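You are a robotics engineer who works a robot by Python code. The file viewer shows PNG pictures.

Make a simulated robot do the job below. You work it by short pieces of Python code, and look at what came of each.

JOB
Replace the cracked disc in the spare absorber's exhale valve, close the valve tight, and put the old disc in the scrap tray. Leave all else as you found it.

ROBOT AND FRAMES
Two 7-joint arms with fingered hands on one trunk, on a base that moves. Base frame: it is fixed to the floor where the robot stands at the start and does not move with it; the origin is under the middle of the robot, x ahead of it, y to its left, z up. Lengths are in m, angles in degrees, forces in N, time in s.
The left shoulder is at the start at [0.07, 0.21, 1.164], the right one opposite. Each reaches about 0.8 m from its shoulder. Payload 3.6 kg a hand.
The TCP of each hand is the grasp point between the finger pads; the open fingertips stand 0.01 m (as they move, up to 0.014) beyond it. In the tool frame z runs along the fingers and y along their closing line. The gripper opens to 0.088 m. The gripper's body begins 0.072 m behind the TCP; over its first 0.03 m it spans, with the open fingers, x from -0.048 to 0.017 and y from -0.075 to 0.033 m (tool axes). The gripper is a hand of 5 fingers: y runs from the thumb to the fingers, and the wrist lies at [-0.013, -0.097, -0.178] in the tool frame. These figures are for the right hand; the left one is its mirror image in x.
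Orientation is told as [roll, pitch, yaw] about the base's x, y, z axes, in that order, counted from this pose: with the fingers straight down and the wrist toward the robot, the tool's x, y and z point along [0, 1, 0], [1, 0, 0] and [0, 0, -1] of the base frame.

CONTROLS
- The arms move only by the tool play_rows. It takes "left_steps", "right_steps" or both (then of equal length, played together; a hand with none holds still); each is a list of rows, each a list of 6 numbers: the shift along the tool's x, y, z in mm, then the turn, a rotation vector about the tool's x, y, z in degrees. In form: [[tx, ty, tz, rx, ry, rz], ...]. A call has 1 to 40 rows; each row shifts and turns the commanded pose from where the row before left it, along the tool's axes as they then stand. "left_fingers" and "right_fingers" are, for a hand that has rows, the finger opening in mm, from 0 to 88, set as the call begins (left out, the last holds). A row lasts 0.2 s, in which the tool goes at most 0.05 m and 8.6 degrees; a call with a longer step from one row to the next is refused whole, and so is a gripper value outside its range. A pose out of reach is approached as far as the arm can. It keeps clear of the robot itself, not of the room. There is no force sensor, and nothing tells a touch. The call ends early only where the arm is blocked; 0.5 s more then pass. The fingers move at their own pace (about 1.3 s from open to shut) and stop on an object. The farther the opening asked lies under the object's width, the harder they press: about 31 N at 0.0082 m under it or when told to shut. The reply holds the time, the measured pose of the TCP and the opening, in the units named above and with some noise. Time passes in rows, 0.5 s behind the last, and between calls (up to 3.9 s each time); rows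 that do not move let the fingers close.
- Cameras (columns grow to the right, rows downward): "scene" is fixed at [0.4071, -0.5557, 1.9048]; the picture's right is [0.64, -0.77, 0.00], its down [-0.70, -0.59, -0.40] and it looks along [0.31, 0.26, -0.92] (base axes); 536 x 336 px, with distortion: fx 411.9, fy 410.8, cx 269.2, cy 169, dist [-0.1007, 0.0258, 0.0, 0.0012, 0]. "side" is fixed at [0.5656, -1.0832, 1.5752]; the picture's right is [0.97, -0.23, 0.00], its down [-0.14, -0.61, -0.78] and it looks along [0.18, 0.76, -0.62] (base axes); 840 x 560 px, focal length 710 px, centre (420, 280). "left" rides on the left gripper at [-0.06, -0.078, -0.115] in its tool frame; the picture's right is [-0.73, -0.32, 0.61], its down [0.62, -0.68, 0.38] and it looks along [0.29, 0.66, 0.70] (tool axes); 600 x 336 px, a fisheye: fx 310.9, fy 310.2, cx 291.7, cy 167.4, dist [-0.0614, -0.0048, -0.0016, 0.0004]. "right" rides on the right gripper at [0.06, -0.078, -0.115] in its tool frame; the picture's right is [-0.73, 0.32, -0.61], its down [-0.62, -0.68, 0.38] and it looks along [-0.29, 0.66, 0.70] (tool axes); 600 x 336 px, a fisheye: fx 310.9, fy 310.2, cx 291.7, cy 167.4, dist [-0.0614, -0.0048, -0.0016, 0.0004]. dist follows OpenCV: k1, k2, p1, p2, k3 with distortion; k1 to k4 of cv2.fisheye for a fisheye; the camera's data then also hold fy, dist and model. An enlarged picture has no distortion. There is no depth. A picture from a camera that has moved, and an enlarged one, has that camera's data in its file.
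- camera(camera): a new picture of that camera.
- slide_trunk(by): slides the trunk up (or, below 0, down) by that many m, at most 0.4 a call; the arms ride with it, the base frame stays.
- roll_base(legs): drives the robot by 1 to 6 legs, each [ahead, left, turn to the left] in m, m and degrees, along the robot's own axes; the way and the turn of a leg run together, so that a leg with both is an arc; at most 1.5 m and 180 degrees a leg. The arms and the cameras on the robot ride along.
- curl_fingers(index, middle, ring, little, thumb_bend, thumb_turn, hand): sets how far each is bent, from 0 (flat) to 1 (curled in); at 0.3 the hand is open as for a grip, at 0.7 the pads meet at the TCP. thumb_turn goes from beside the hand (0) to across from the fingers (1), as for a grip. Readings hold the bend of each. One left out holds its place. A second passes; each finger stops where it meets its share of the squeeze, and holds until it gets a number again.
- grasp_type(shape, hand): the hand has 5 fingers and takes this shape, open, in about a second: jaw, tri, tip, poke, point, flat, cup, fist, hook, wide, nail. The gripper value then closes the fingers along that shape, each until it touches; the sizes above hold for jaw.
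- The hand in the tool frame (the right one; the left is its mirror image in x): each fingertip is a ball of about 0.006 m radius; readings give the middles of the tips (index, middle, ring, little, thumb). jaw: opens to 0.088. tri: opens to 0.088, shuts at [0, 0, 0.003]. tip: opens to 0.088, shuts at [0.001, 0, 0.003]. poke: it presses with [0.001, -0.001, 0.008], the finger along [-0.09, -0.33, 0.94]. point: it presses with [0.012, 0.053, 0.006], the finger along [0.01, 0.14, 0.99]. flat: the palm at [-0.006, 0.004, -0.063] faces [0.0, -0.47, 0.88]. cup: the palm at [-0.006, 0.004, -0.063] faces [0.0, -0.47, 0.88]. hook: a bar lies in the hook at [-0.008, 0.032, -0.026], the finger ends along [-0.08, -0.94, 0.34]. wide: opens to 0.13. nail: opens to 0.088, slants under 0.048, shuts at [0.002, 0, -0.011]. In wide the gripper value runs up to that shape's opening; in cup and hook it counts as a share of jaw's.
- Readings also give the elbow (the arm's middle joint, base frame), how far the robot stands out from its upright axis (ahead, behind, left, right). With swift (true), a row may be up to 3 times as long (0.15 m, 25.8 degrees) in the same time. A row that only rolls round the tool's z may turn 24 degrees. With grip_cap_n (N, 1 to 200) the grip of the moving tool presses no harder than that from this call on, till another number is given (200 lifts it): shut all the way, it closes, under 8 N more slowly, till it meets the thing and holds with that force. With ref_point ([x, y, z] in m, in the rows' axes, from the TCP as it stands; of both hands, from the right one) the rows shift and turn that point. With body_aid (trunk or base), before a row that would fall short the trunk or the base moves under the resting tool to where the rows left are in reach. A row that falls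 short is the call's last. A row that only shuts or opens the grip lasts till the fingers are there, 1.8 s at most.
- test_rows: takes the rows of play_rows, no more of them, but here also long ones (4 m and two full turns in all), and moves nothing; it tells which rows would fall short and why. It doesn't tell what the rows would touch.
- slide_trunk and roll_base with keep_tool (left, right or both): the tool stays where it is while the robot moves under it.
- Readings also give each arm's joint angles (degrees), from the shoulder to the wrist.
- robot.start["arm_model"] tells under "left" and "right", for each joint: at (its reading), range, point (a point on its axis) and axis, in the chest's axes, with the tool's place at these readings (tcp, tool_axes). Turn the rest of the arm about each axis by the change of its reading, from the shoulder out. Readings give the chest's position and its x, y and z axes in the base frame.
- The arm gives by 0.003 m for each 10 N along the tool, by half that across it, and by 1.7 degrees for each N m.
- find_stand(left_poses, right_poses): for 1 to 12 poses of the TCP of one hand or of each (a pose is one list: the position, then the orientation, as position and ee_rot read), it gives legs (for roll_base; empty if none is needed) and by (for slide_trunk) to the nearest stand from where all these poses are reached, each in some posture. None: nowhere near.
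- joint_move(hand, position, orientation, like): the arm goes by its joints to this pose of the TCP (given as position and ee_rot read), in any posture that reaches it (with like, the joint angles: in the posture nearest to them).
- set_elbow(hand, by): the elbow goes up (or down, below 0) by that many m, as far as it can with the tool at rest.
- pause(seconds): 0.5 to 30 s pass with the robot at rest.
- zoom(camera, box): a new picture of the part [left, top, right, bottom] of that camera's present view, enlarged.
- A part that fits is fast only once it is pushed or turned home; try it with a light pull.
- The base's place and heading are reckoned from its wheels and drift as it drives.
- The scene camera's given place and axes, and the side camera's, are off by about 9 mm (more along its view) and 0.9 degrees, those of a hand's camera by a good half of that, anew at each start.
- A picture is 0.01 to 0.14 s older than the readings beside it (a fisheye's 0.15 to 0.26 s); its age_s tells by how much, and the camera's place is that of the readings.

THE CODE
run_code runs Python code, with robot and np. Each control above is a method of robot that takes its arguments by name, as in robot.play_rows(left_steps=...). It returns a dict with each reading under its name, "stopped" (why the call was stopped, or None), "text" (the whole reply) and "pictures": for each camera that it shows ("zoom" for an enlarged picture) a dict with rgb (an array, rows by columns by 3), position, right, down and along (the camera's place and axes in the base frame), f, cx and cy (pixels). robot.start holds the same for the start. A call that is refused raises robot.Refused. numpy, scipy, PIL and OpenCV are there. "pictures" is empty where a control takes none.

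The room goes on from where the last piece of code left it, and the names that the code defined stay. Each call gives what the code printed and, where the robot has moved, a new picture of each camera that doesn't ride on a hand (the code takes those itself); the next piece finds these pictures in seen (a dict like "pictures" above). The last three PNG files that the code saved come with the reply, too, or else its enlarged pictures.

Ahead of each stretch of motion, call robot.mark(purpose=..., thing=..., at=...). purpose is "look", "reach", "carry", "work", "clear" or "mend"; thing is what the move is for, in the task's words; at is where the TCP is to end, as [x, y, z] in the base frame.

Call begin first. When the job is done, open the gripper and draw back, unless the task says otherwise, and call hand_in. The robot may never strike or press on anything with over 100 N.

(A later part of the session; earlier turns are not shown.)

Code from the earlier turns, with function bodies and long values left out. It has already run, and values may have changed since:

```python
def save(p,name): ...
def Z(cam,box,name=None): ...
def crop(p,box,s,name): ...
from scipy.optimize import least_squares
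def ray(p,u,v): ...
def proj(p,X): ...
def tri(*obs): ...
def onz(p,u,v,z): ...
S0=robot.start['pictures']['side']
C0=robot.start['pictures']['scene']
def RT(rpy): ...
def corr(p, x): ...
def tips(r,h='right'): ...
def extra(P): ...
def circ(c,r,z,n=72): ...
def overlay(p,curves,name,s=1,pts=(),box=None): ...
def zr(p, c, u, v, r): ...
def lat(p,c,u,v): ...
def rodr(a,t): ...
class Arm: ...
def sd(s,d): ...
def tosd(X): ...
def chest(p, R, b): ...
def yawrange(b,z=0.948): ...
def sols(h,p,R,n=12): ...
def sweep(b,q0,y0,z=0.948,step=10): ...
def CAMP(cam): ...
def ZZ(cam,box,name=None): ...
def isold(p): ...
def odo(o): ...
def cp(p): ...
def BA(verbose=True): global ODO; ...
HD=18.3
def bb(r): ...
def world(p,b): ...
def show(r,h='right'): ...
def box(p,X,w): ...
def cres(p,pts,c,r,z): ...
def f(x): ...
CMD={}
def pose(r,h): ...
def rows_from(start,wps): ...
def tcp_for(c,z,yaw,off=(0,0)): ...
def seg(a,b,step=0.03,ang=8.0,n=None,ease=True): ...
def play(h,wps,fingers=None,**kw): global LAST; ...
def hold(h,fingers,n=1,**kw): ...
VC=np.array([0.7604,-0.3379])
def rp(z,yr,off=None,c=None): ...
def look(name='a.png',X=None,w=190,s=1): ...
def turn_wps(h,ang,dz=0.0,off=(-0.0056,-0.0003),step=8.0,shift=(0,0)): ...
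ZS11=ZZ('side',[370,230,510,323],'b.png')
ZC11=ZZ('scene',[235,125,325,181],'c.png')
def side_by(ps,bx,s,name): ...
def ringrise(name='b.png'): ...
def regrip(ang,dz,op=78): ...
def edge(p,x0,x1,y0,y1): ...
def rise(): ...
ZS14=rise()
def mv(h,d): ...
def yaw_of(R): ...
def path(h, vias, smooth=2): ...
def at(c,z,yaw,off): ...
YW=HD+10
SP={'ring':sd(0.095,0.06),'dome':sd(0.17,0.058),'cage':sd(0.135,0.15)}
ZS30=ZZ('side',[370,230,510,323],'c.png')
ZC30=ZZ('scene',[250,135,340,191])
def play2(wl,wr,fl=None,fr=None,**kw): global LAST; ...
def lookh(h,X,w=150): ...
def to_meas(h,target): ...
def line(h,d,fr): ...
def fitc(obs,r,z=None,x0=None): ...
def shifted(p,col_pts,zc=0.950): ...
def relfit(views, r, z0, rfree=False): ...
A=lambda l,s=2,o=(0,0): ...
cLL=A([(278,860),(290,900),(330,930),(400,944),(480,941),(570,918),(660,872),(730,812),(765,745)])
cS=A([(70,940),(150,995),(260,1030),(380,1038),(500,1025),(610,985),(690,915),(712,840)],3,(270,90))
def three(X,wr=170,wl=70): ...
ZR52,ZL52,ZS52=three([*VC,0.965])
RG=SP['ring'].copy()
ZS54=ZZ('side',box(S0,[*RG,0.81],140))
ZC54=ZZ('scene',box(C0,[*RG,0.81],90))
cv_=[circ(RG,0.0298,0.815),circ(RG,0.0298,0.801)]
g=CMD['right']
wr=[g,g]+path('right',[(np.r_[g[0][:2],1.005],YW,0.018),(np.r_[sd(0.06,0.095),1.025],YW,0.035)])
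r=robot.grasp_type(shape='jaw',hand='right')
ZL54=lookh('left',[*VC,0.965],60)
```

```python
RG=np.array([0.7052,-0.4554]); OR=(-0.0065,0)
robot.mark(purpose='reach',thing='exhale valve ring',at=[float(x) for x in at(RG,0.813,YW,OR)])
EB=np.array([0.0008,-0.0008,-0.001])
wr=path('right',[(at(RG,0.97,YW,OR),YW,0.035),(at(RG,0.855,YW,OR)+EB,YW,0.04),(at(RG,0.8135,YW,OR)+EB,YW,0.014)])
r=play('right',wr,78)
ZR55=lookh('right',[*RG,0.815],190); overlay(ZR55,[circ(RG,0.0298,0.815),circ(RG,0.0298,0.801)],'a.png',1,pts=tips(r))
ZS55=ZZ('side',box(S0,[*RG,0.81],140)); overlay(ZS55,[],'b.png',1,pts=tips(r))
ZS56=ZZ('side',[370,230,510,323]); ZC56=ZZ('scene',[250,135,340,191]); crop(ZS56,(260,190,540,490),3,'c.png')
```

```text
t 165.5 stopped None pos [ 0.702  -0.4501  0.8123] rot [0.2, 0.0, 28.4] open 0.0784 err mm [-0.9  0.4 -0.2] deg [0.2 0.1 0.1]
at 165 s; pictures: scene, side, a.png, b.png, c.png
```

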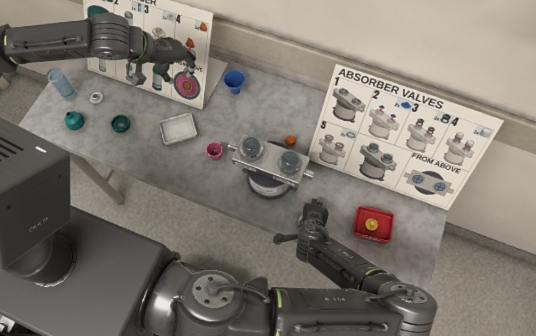

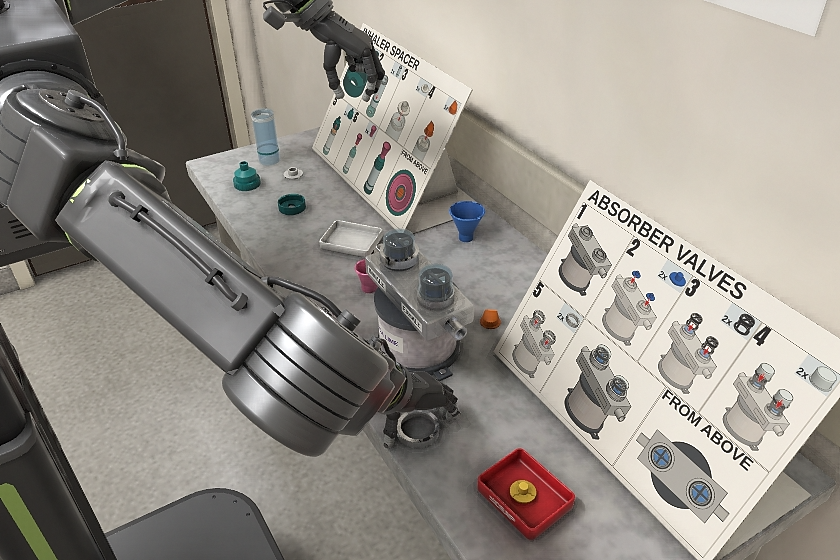

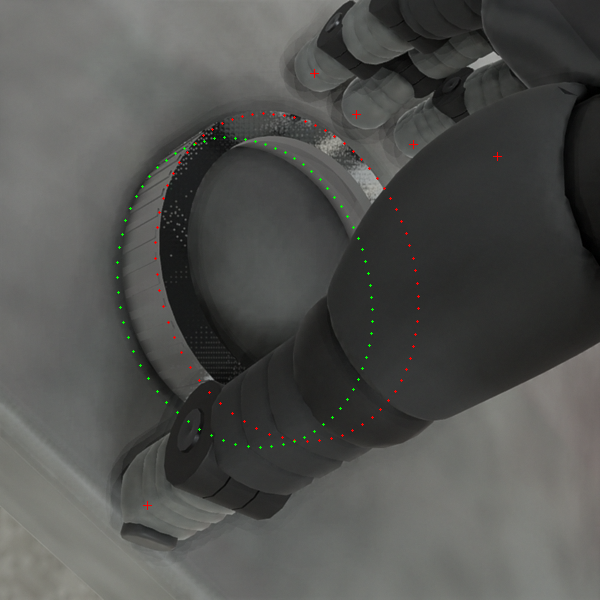

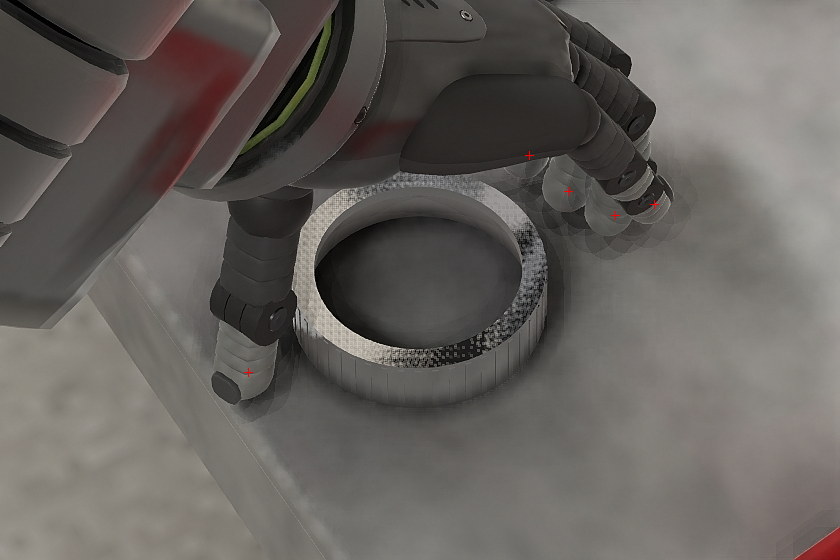

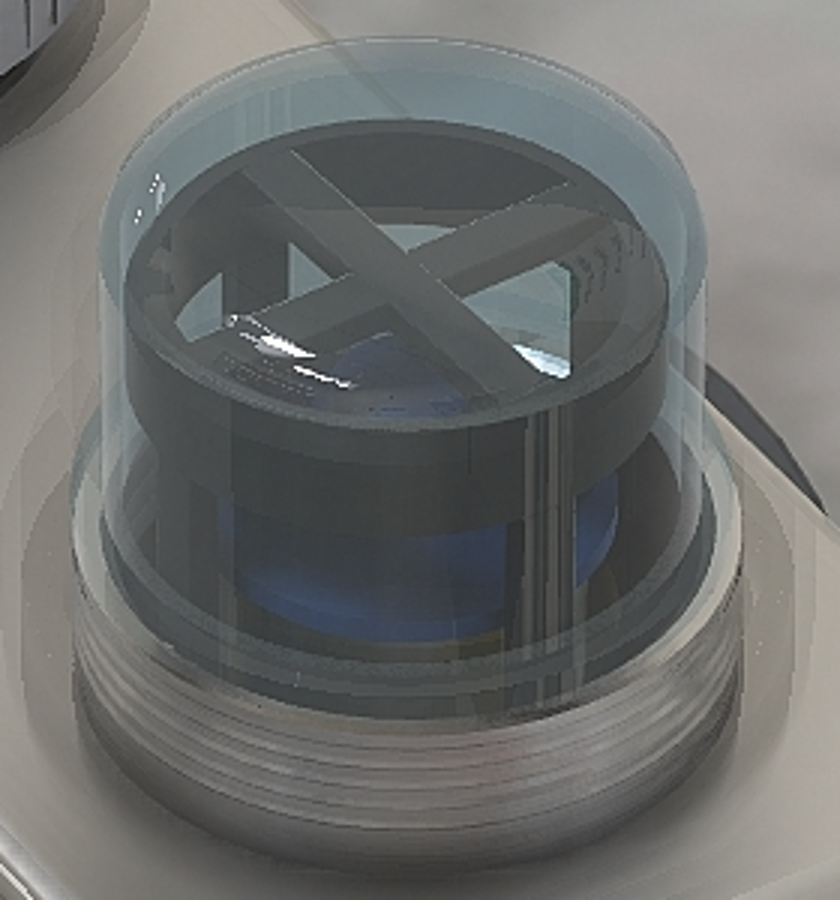

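```python
g=CMD['right']
r=play('right',[g]*5,0,grip_cap_n=200); print(r['right_fingertips'],r['right_bend'])
def tipcircle(T):
    T=np.array(T)[[0,1,2,4],:2]; s=least_squares(lambda x:(np.linalg.norm(T-x[:2],axis=1)-x[2])*1000,[-0.006,0,0.033]); return s.x
oc=tipcircle(r['right_fingertips']); print(oc); assert 0.028<oc[2]<0.037
OR2=(float(np.clip(oc[0],-0.009,-0.005)),float(oc[1])); YS=HD+125
robot.mark(purpose='carry',thing='exhale valve ring',at=[float(x) for x in at(VC,0.958,YS,OR2)])
wr=path('right',[(np.r_[g[0][:2],0.85],YW,0.02),(np.r_[g[0][:2],0.95],YW,0.04),(at(sd(0.085,0.07),1.005,HD+25,OR2),HD+25,0.035),(at(VC,1.012,YS-8,OR2),YS-8,0.03),(at(VC,0.998,YS,OR2),YS,0.008)])
print(len(wr),robot.test_rows(right_steps=rows_from(CMD['right'],wr))['text'][:40])
r=play('right',wr); print(r['right_fingertips'],r['right_joint angles'])
ZR57,ZL57,ZS57=three([*VC,0.978],200)
```

```text
t 167.8 stopped None pos [ 0.7022 -0.4499  0.8125] rot [0.2, 0.0, 28.4] open 0.0391 err mm [-0.7  0.6  0. ] deg [0.2 0.1 0.1]
[[0.0047, 0.0269, 0.0025], [-0.0097, 0.0302, 0.0031], [-0.0238, 0.0264, -0.0001], [-0.0362, 0.0241, -0.0103], [0.0003, -0.0328, 0.003]] [0.51, 0.48, 0.52, 0.56, 0.55, 0.99]
[-0.009  -0.0021  0.0321]
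22 every row is in reach
right fingertips a
t 172.7 stopped None pos [ 0.7541 -0.3437  0.9985] rot [-0.1, 0.0, 143.4] open 0.0377 err mm [0.7 0.2 0.5] deg [ 0.1 -0.1  0.1]
[[0.0051, 0.0256, 0.0029], [-0.0094, 0.0304, 0.0032], [-0.023, 0.0272, -0.0002], [-0.0362, 0.0241, -0.0103], [0.0007, -0.0328, 0.0031]] [87.5, 49.6, -104.3, 87.1, 127.5, -75.1, -97.9]
at 173 s; pictures: scene, side, a.png, b.png, c.png
```

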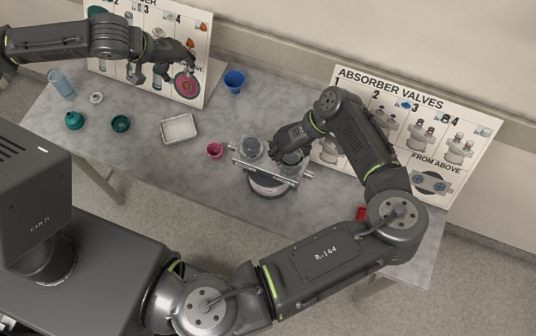

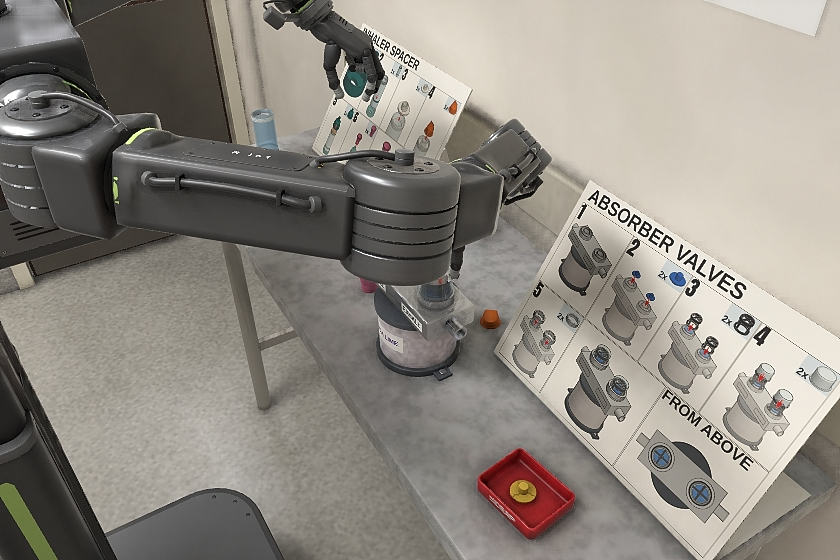

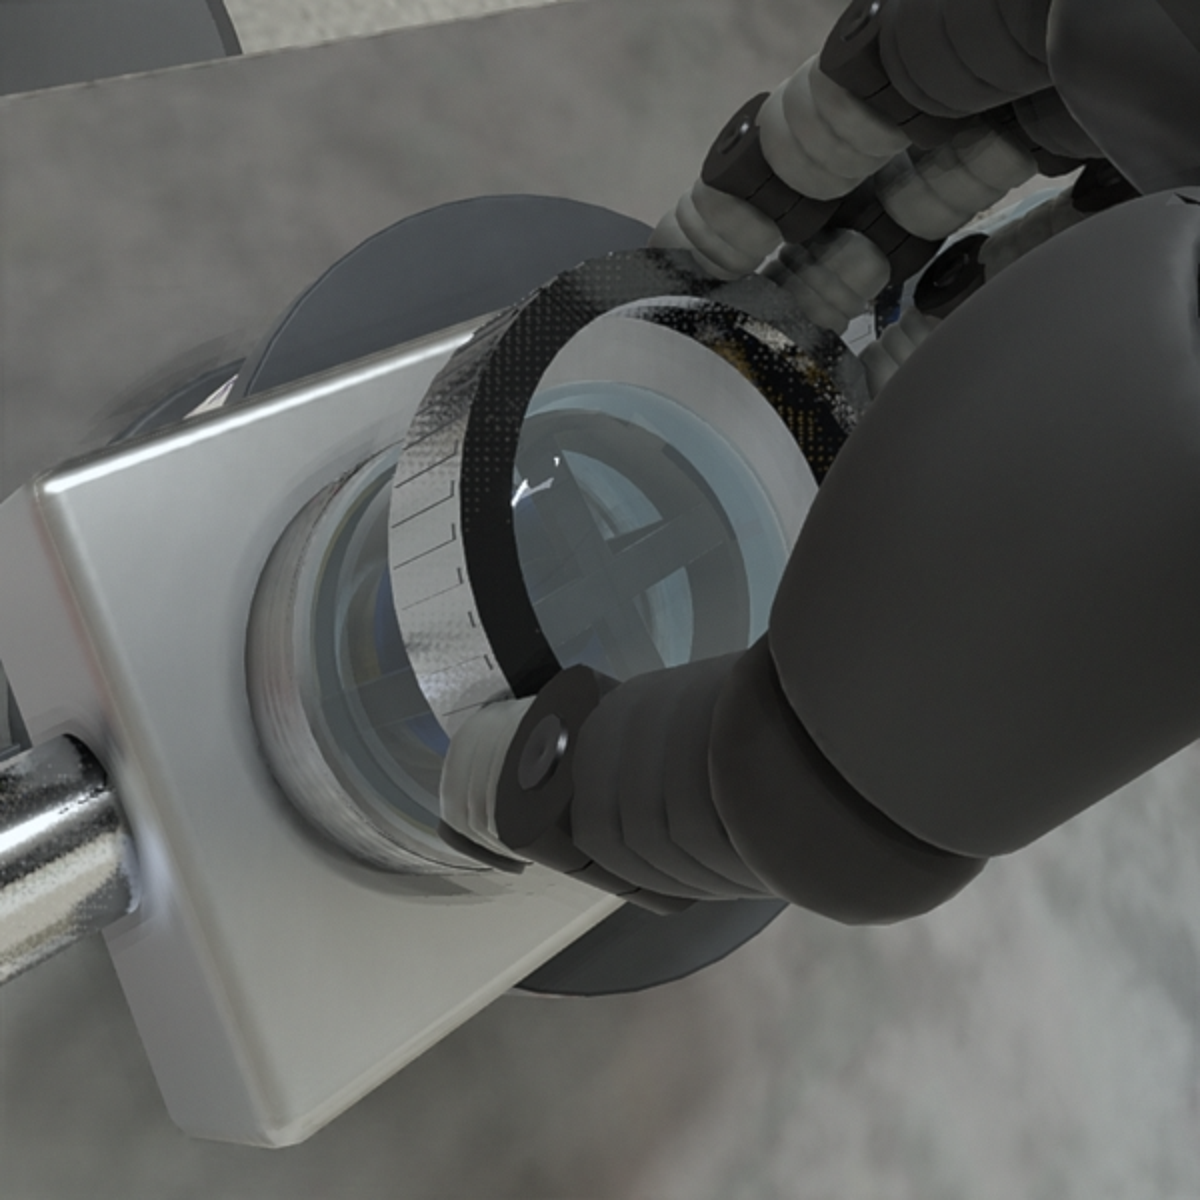

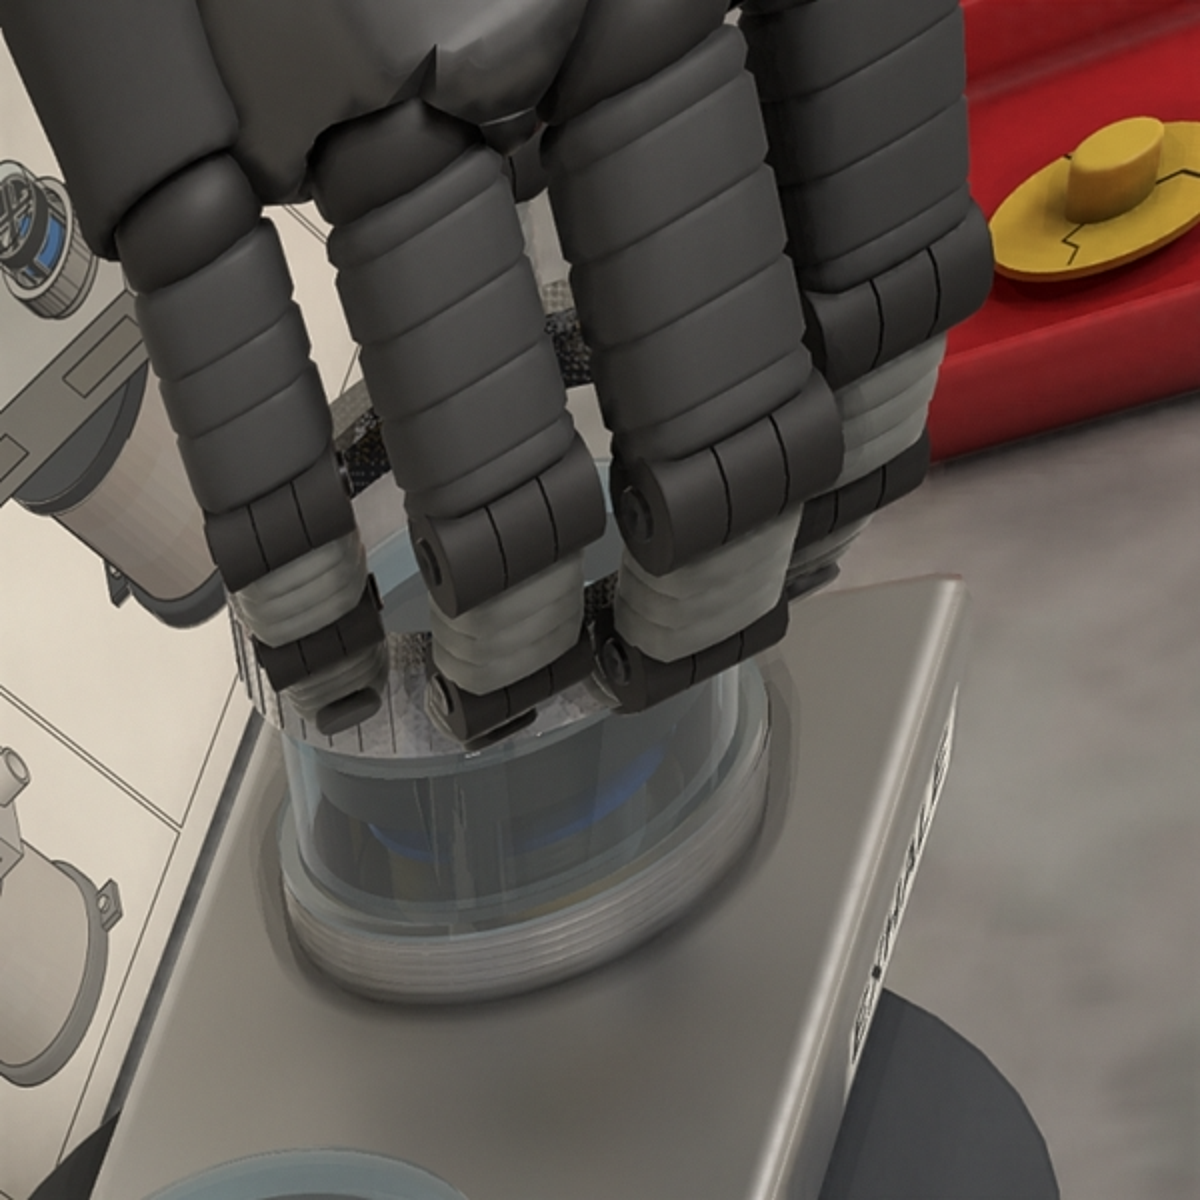

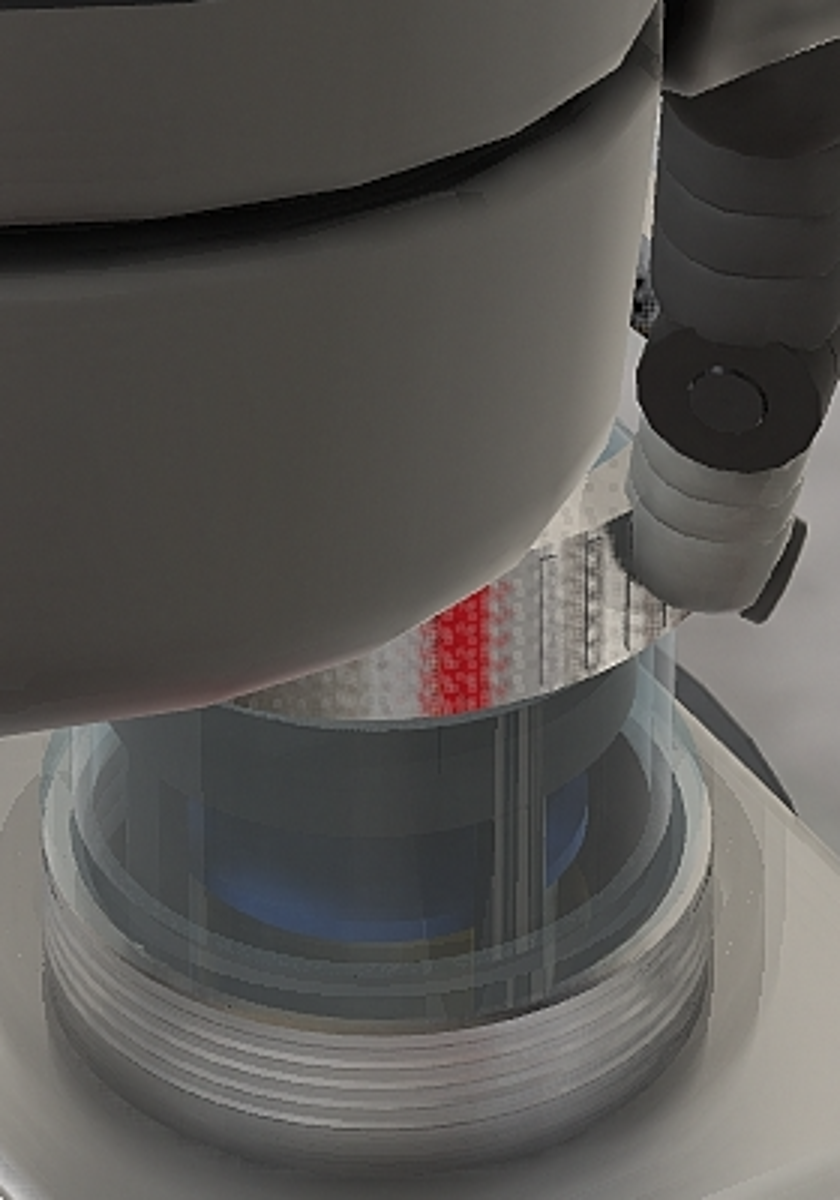

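```python
def cres3(p,pts,c,n,r):
    q=cp(p); out=[]
    for u,v in pts:
        o,d=ray(q,u,v); X=o+d*((c-o)@n)/(d@n); out.append(np.linalg.norm(X-c)-r)
    return np.array(out)
def fit3(items,x0):
    # items: (picture, pts, radius, height along the normal, shift)
    def f(x):
        n=np.array([x[3],x[4],1]); n/=np.linalg.norm(n)
        return np.concatenate([cres3(p,pts,x[:3]+s+h*n,n,r) for p,pts,r,h,s in items])*1000
    s=least_squares(f,[*x0,0,0],x_scale=[1e-3]*3+[0.02]*2)
    print('centre - axis mm',((s.x[:2]-VC)*1000).round(2),'z',s.x[2].round(4),'tilt deg',np.degrees(s.x[3:]).round(1),'rms',np.std(s.fun).round(2)); return s.x
sR=shifted(ZR57,A([(293,640),(303,560),(335,490),(380,452),(303,715),(340,795),(400,845),(460,868)])); sL=shifted(ZL57,cLL+[2,-2.5]); sS=shifted(ZS57,cS); print(sR,sL,sS)
items=[(ZR57,A([(461,500),(466,420),(490,350),(535,292),(590,260),(650,247),(466,580),(487,650),(512,695),(800,305),(850,352)]),0.0298,0.014,sR[0]),
(ZR57,A([(513,500),(522,420),(550,360),(600,315),(660,296),(720,300),(780,330),(520,570),(540,630),(560,668)]),0.0243,0.014,sR[0]),
(ZR57,A([(388,540),(395,470),(420,400),(395,610),(418,680),(445,730)]),0.0298,0,sR[0]),
(ZL57,A([(245,690),(280,730),(340,752),(400,757),(480,749),(560,730),(610,712)]),0.0298,0,sL[0]),
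(ZS57,A([(230,699),(310,715),(390,719),(480,714),(560,692),(630,657),(685,617)],3,(270,90)),0.0298,0,sS[0])]
x=fit3(items,[*VC,0.987])
n=np.array([x[3],x[4],1]); n/=np.linalg.norm(n)
def circ3(c,n,r):
    a=np.cross(n,[0,1,0]); a/=np.linalg.norm(a); b=np.cross(n,a); t=np.linspace(0,2*np.pi,90)[:,None]; return c+r*(np.cos(t)*a+np.sin(t)*b)
overlay(ZR57,[circ3(x[:3]+sR[0]+0.014*n,n,0.0298),circ3(x[:3]+sR[0]+0.014*n,n,0.0243),circ3(x[:3]+sR[0],n,0.0298),circ(VC+sR[0][:2],0.026,0.95)],'a.png',2)
ZC57=ZZ('scene',[250,135,340,191]); sC=np.array([-0.0008,0.0008,0]); overlay(ZC57,[circ3(x[:3]+sC+0.014*n,n,0.0298),circ3(x[:3]+sC,n,0.0298),circ(VC+sC[:2],0.026,0.937)],'b.png',4,box=(120,20,360,260))
```

```text
(array([ 0.0014, -0.0003,  0.    ]), 0.22) (array([-0.0017, -0.0004,  0.    ]), 0.25) (array([-0.0011,  0.0003,  0.    ]), 0.52)
centre - axis mm [-1.65 -2.74] z 0.9858 tilt deg [-1.   1.7] rms 0.53
at 173 s; pictures: a.png, b.png
```

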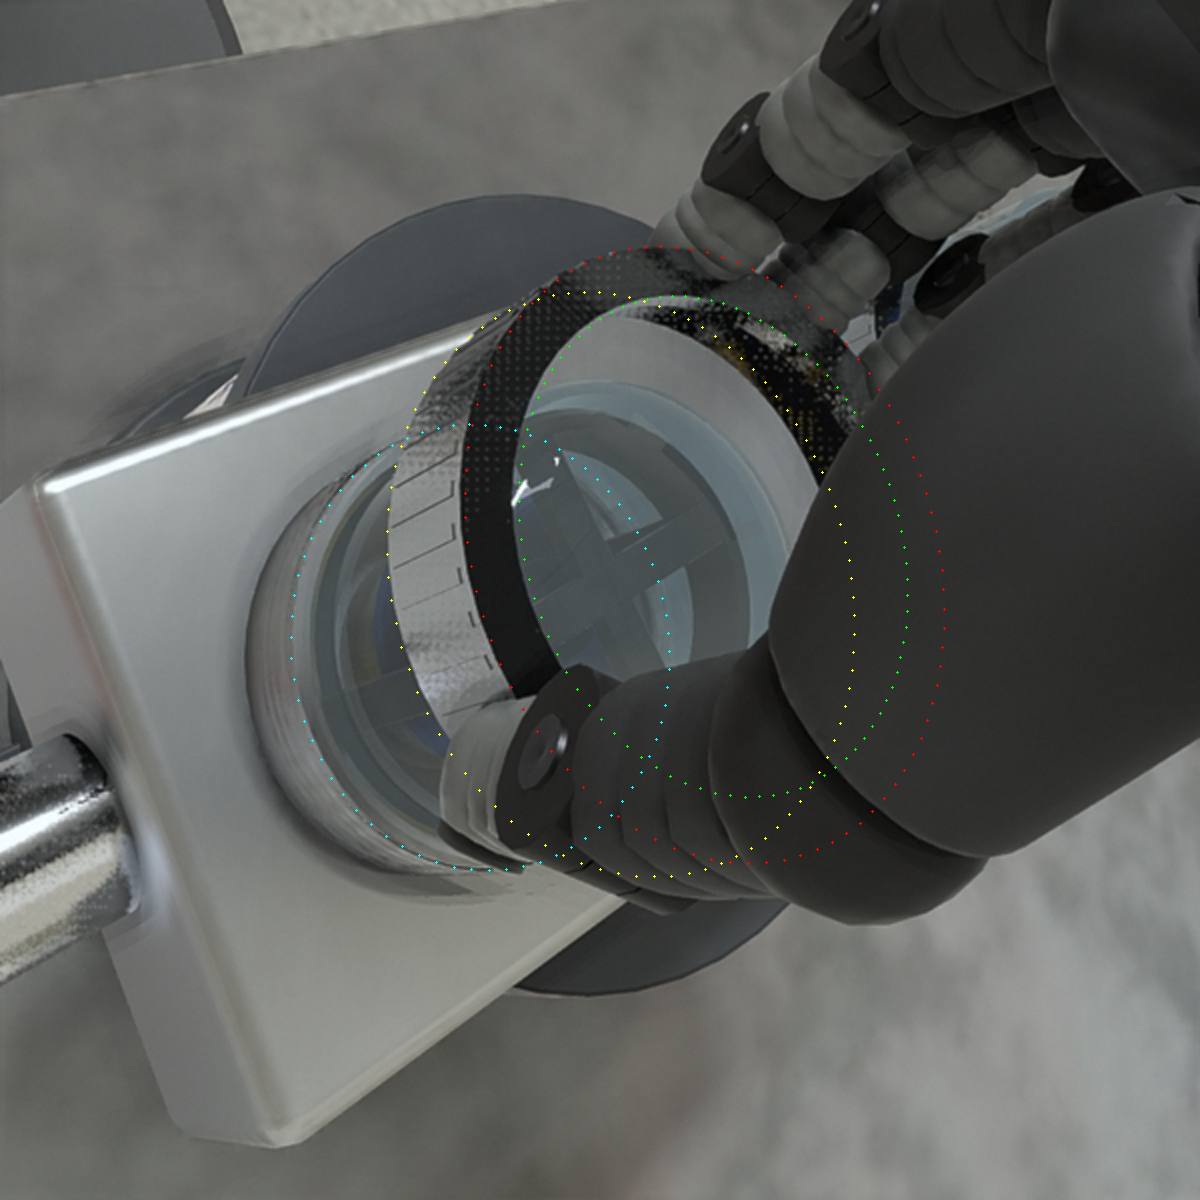

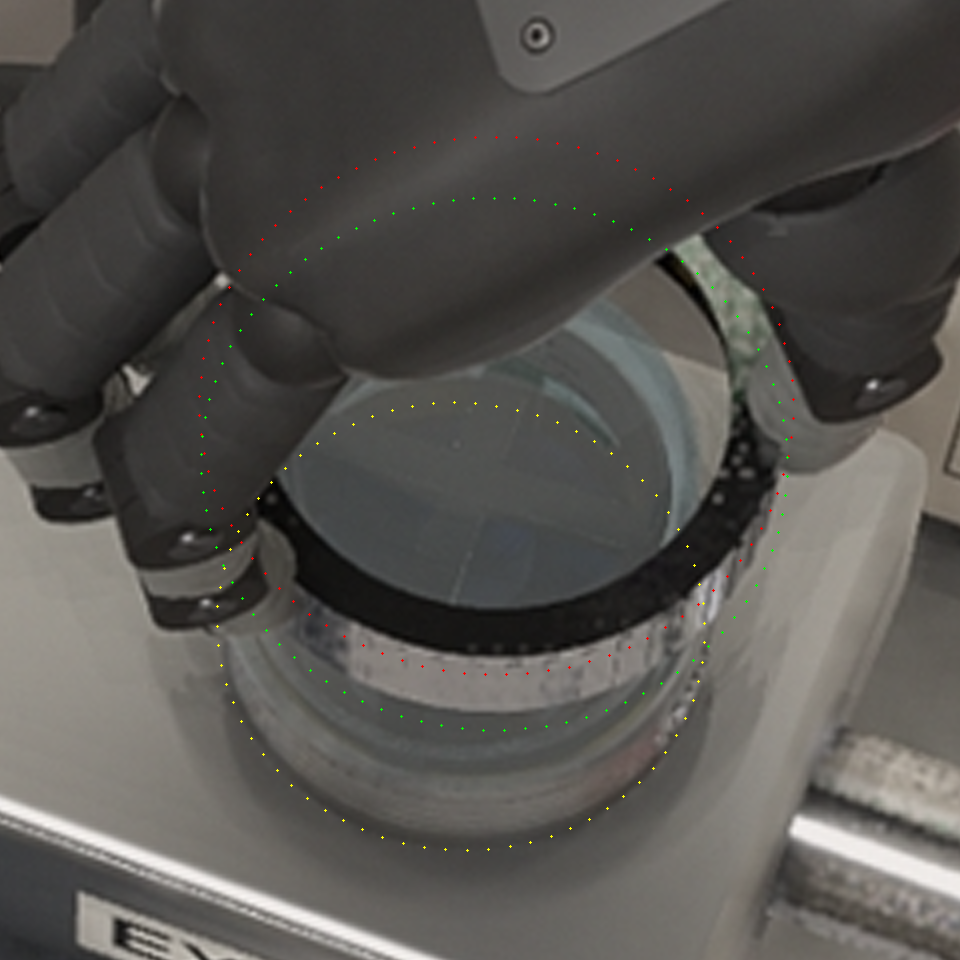

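```python
cC=A([(80,360),(112,217),(222,115),(385,86),(558,137),(663,250),(692,380),(640,528),(540,613),(390,646),(240,603),(127,498)],5,(160,90))
sC=shifted(ZC30,cC); print(sC)
cS2=A([(58,345),(85,440),(170,530),(330,603),(505,622),(680,600),(840,530),(925,430),(949,330),(905,215),(790,125),(200,145),(100,225)],4,(270,280)); sS=shifted(ZS30,cS2); print(sS, fitc([(ZS30,cS2),(ZC30,cC)],0.026))
oC=(120,20)
items=items[:4]+[(ZS57,items[4][1],0.0298,0,sS[0])]
items+=[(ZC57,A([(300,592),(360,630),(430,650),(500,655),(580,642),(660,605),(730,543),(775,470)],4,oC),0.0298,0.014,sC[0]),
(ZC57,A([(285,490),(330,550),(400,592),(490,608),(570,596),(650,555),(705,495),(730,410),(715,325),(680,275)],4,oC),0.0243,0.014,sC[0]),
(ZC57,A([(350,680),(420,703),(500,711),(580,698),(660,660)],4,oC),0.0298,0,sC[0])]
x=fit3(items,[*VC,0.987])
n=np.array([x[3],x[4],1]); n/=np.linalg.norm(n)
for p,pts,r_,h,s in items: print(p['cam'],r_,h,(cres3(p,pts,x[:3]+s+h*n,n,r_)*1000).round(1))
```

```text
(array([-0.    ,  0.0009,  0.    ]), 0.36)
(array([-0.0004,  0.0008,  0.    ]), 0.21) (array([ 0.7602, -0.337 ,  0.95  ]), 0.33)
centre - axis mm [-1.62 -1.8 ] z 0.9855 tilt deg [-0.2  0.3] rms 0.64
right 0.0298 0.014 [ 0.4  0.9  1.1  1.   0.5  0.2  0.6  0.5  0.  -1.2 -1.1]
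right 0.0243 0.014 [ 0.7  1.   1.1  0.7  0.4  0.3 -0.1  0.6  0.4  0.2]
right 0.0298 0 [ 0.3  0.4  0.5  0.1 -0.2 -0.5]
left 0.0298 0 [-0.2 -0.3 -0.5 -0.5 -0.4  0.2  0.5]
side 0.0298 0 [-0.9 -0.5 -0.2  0.4  0.2 -0.2 -0.3]
scene 0.0298 0.014 [-0.1 -0.1 -0.6 -0.9 -1.1 -1.3 -1.2 -0.5]
scene 0.0243 0.014 [-0.5 -0.1 -0.1 -0.5 -0.7 -0.7 -0.5 -0.6 -0.8 -1.4]
scene 0.0298 0 [-0.4 -0.7 -0.8 -0.9 -0.9]
at 173 s; pictures: none, as the robot has not moved
```

```python
d=np.array([0.0014,0.0018,0])
r=play('right',[mv('right',d+[0,0,dz]) for dz in(-0.001,-0.005,-0.009,-0.013,-0.016,-0.019,-0.022,-0.026,-0.030)]); print(r['right_fingertips'])
ZR58=lookh('right',[*VC,0.96],200); crop(ZR58,(0,0,600,600),2,'a.png')
ZS58=ZZ('side',[370,230,510,323]); crop(ZS58,(250,270,560,490),4,'b.png')
ZC58=ZZ('scene',[250,135,340,191]); crop(ZC58,(150,80,330,240),5,'c.png')
```

```text
t 174.8 stopped None pos [ 0.7536 -0.342   0.9684] rot [-0.1, 0.0, 143.3] open 0.0377 err mm [-1.2  0.1  0.4] deg [ 0.1 -0.1  0. ]
[[0.0051, 0.0256, 0.0029], [-0.0094, 0.0304, 0.0032], [-0.023, 0.0272, -0.0002], [-0.0362, 0.0241, -0.0103], [0.0007, -0.0328, 0.0031]]
at 175 s; pictures: scene, side, a.png, b.png, c.png
```

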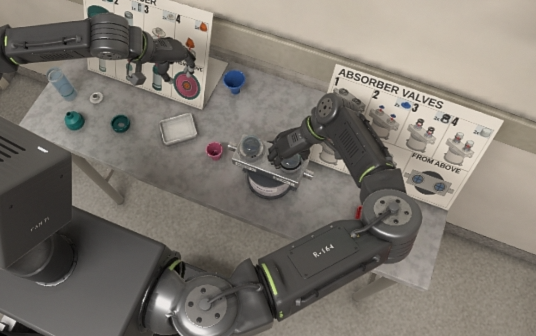

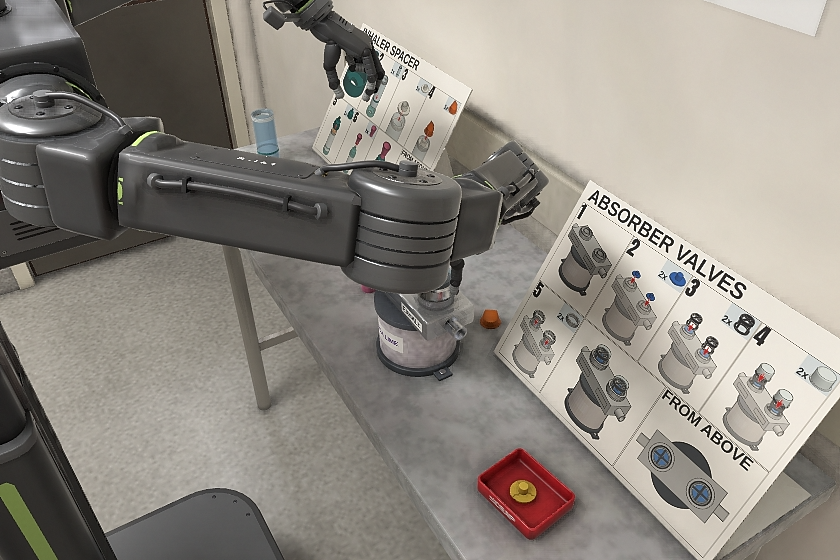

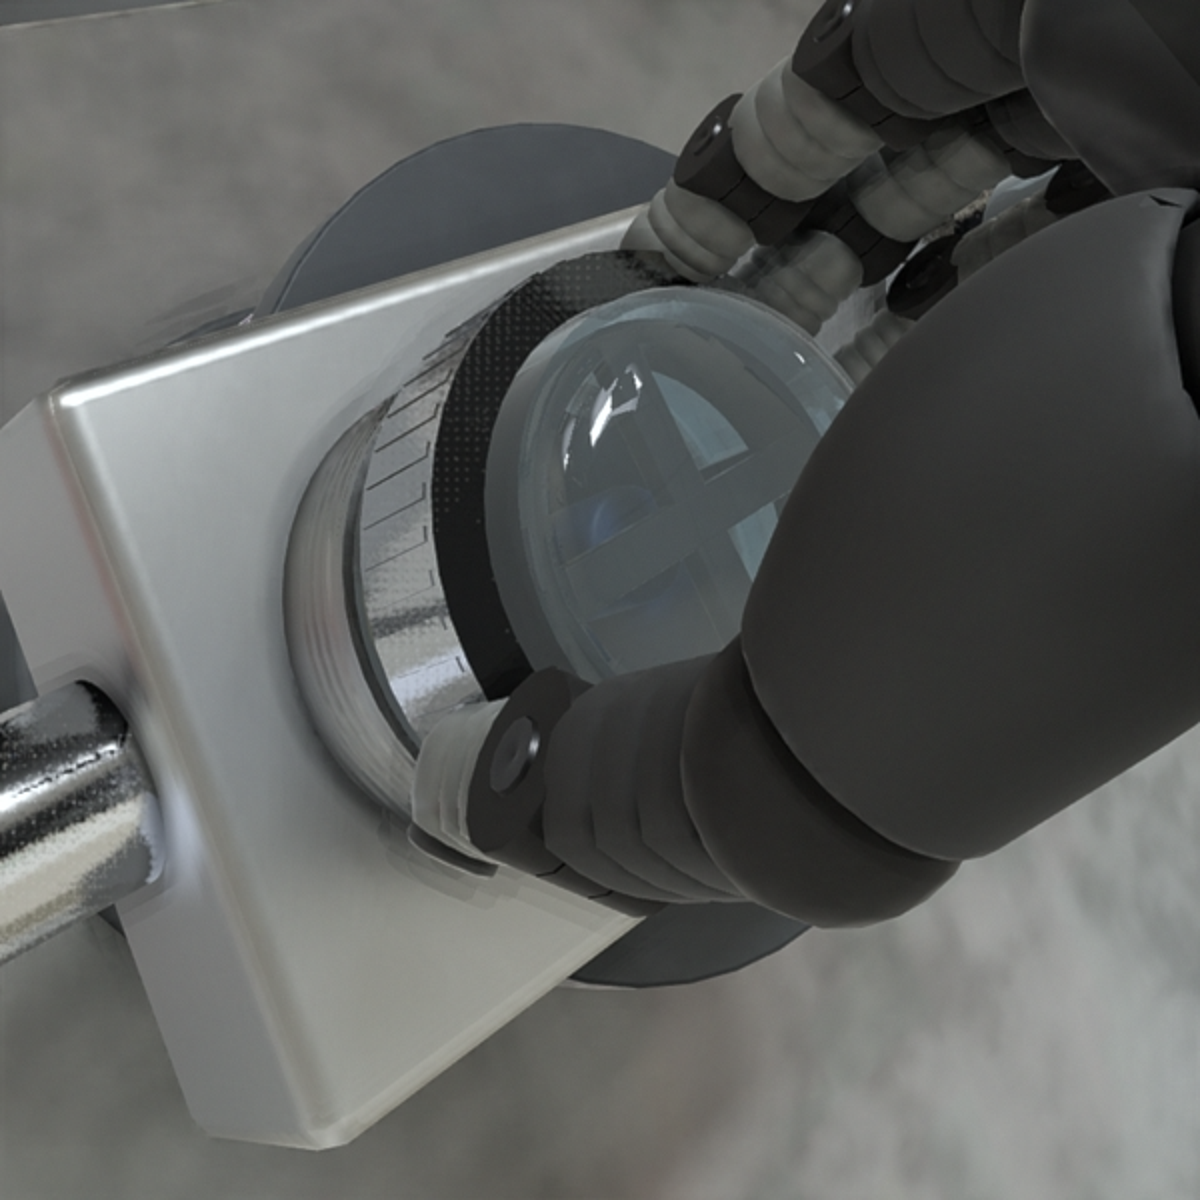

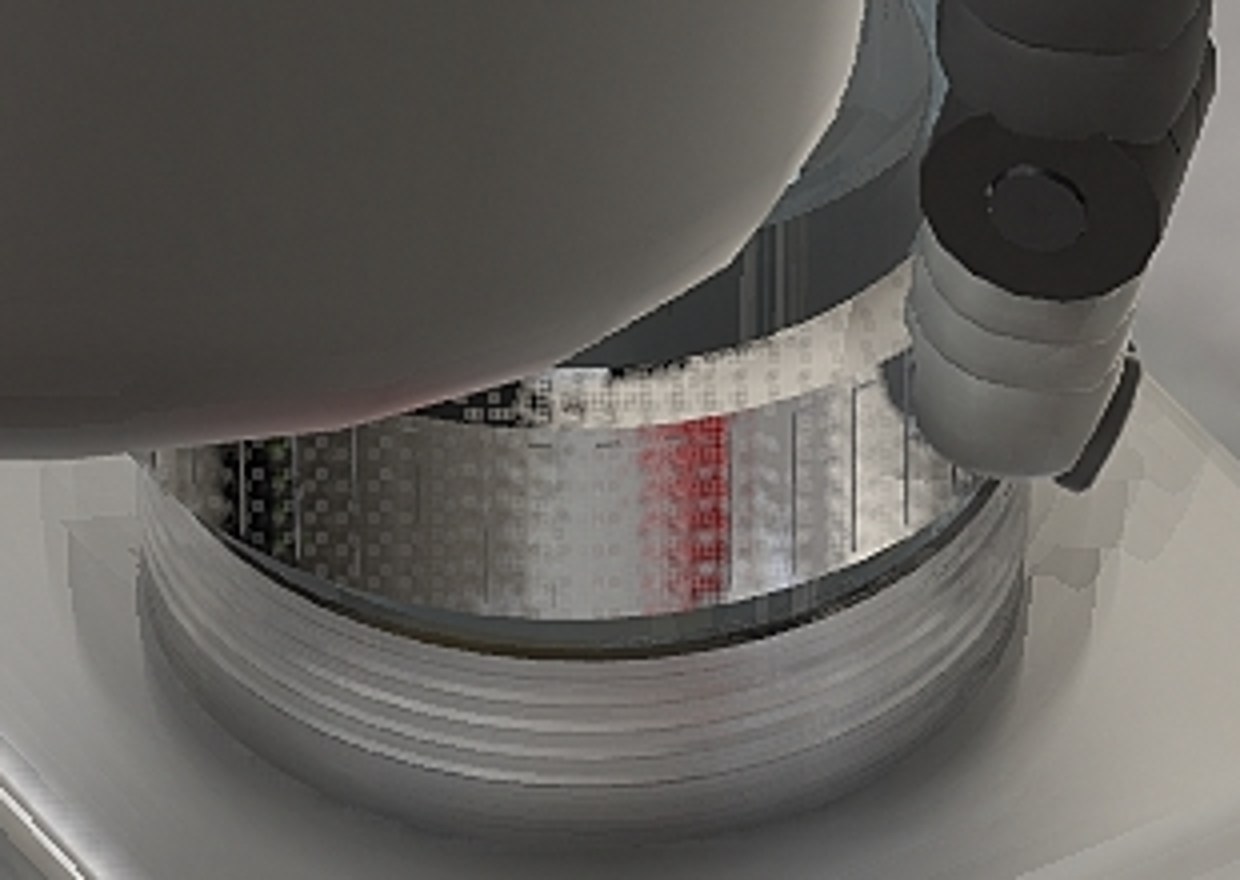

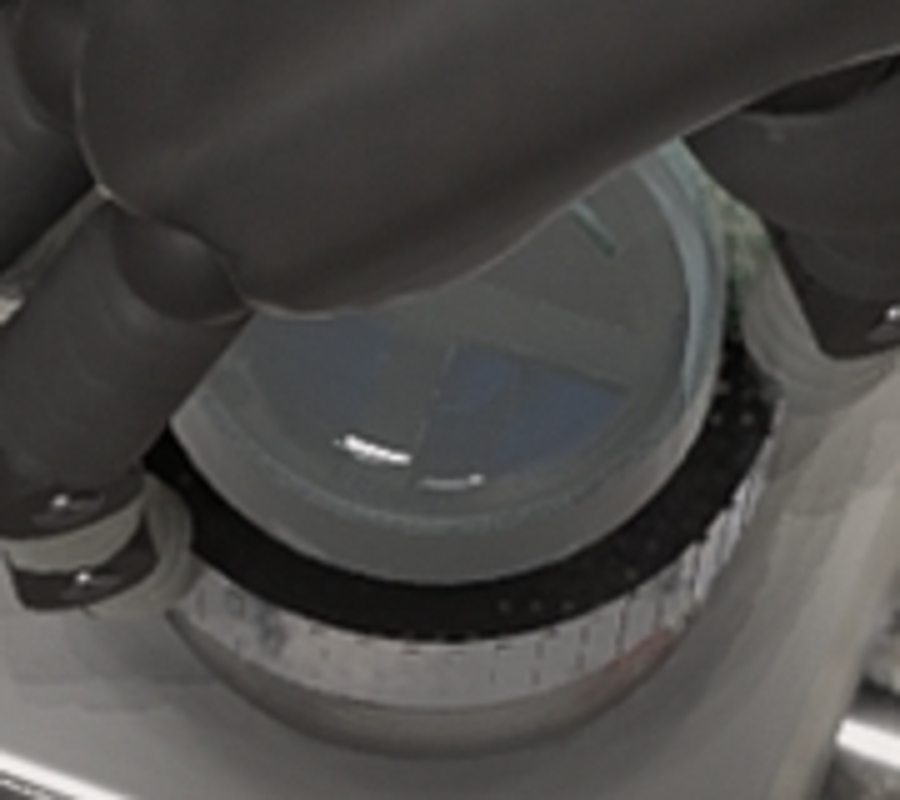

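```python
oS=(250,270); oC=(150,80)
items=[(ZS58,A([(145,465),(200,520),(300,573),(430,607),(570,620),(700,608),(830,570),(930,518),(985,478)],4,oS),0.0298,0,sS[0]),
(ZS58,A([(405,414),(480,426),(570,430),(680,421),(790,397),(890,363)],4,oS),0.0298,0.014,sS[0]),
(ZC58,A([(195,553),(270,605),(350,632),(440,641),(530,632),(620,598),(700,538),(755,465),(778,405)],5,oC),0.0298,0.014,sC[0]),
(ZC58,A([(180,612),(250,667),(340,698),(430,707),(520,700),(610,668),(700,600)],5,oC),0.0298,0,sC[0])]
def fit2(items,x0):
    s=least_squares(lambda x:np.concatenate([cres3(p,pts,x[:3]+sh+[0,0,h],np.array([0,0,1.]),r) for p,pts,r,h,sh in items])*1000,x0,x_scale=1e-3)
    print('centre - axis mm',((s.x[:2]-VC)*1000).round(2),'z',s.x[2].round(4),'rms',np.std(s.fun).round(2)); return s.x
x=fit2(items,[*VC,0.956]); x3=fit3(items,[*VC,0.956])
cv_=[circ(VC+sS[0][:2],0.0298,0.9445),circ(VC+sS[0][:2],0.0298,0.9585)]
overlay(ZS11,cv_,'a.png',4,box=(250,330,560,490)); overlay(ZC11,[circ(VC+sC[0][:2],0.0298,0.9445),circ(VC+sC[0][:2],0.0298,0.9585)],'b.png',5,box=(240,170,420,310))
overlay(ZS58,[circ(x[:2]+sS[0][:2],0.0298,x[2]),circ(x[:2]+sS[0][:2],0.0298,x[2]+0.014)],'c.png',4,box=(250,330,560,490))
```

```text
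centre - axis mm [-0.69  1.02] z 0.9559 rms 0.25
centre - axis mm [-0.66  1.12] z 0.9562 tilt deg [-0.3 -0.6] rms 0.23
at 175 s; pictures: a.png, b.png, c.png
```

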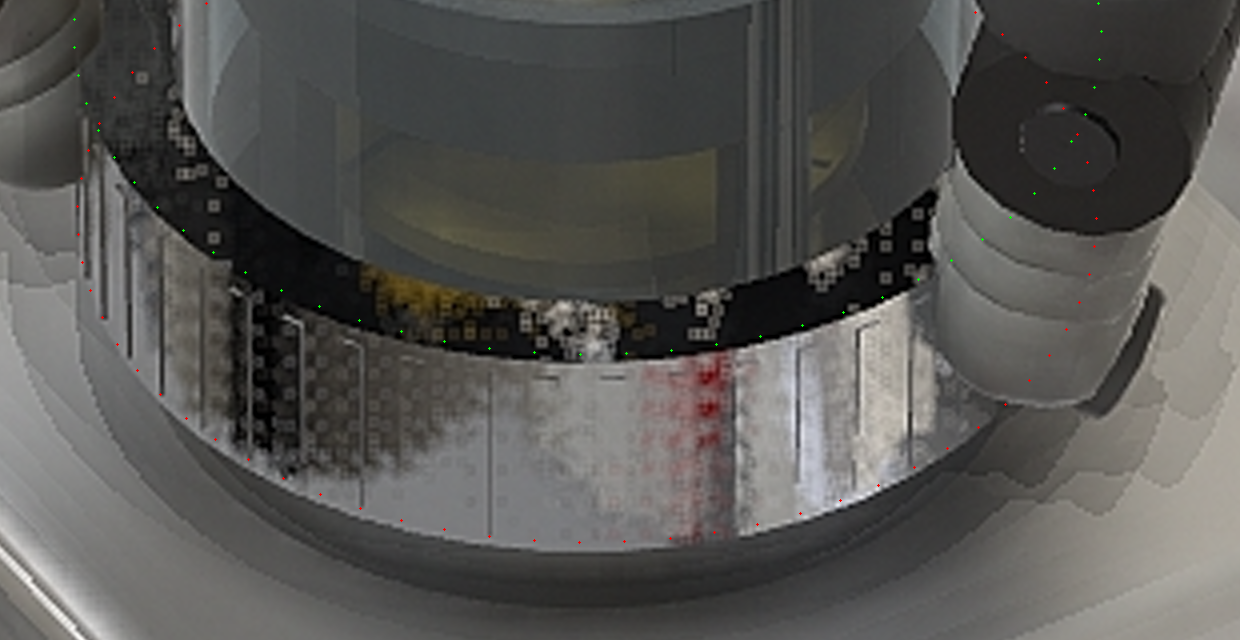

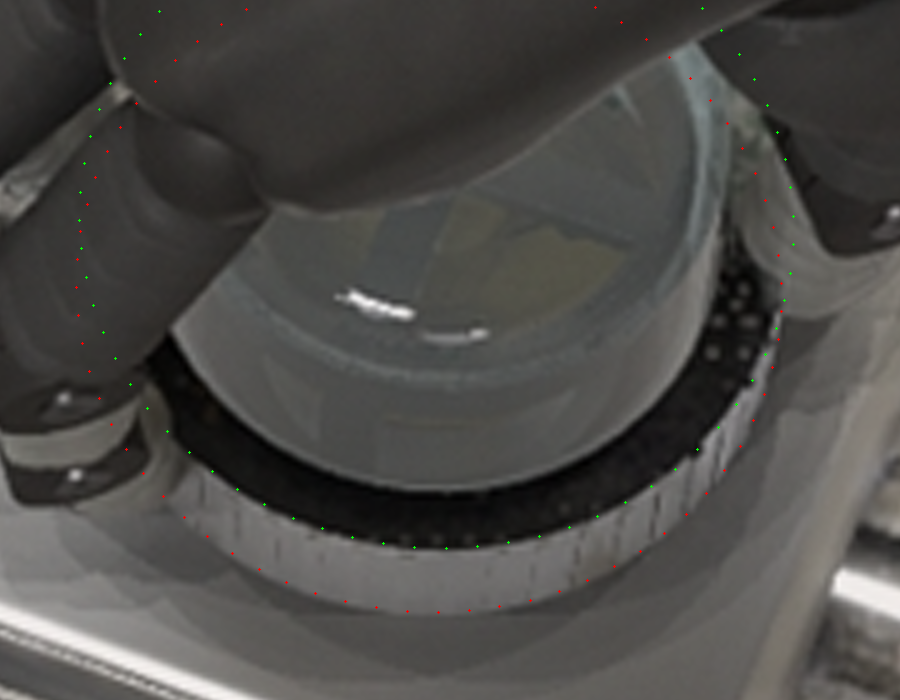

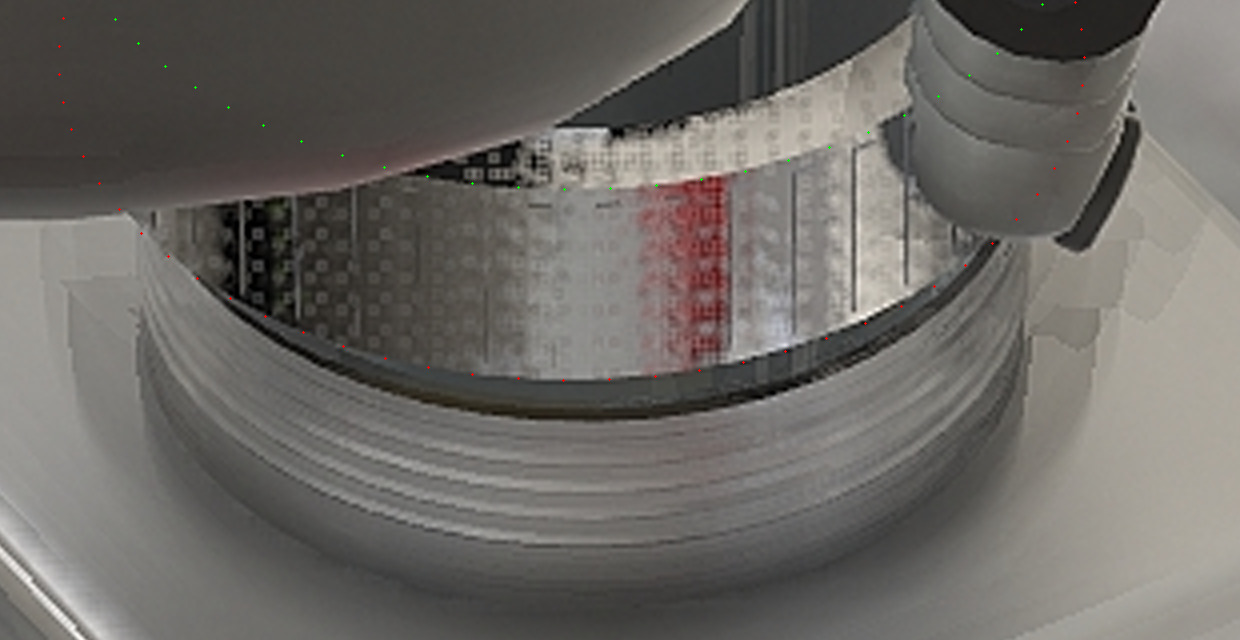

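```python
d=np.array([0.0007,-0.0012,0])
r=play('right',[mv('right',d+[0,0,dz]) for dz in(-0.0008,-0.0025,-0.0045,-0.0065,-0.008,-0.009)]); print(r['right_fingertips'])
def ringview(ref=None):
    z=ZZ('side',[370,230,510,323]); side_by([ZS14 if ref is None else ref,z],(260,340,530,490),3,'b.png')
    e=[edge(z,x,x+4,385,432) for x in(380,410)]; print('ring rise mm',round((423.5-e[0])/3.33,2),round((422.7-e[1])/3.33,2)); return z
ZS59=ringview(); ZR59=lookh('right',[*VC,0.96],200); crop(ZR59,(0,0,600,600),1,'a.png')
ZC59=ZZ('scene',[250,135,340,191]); overlay(ZC59,[circ(VC+sC[0][:2],0.0298,0.9478),circ(VC+sC[0][:2],0.0298,0.9618)],'c.png',5,box=(150,80,330,240))
```

```text
t 176.3 stopped None pos [ 0.7541 -0.3427  0.9608] rot [-0.1, 0.0, 143.3] open 0.0377 err mm [-1.4  0.6  1.8] deg [ 0.1 -0.1  0. ]
[[0.0051, 0.0256, 0.0029], [-0.0095, 0.0301, 0.003], [-0.023, 0.0272, -0.0002], [-0.0362, 0.0241, -0.0103], [0.0007, -0.0328, 0.0031]]
ring rise mm 5.77 5.08
at 176 s; pictures: scene, side, b.png, a.png, c.png
```

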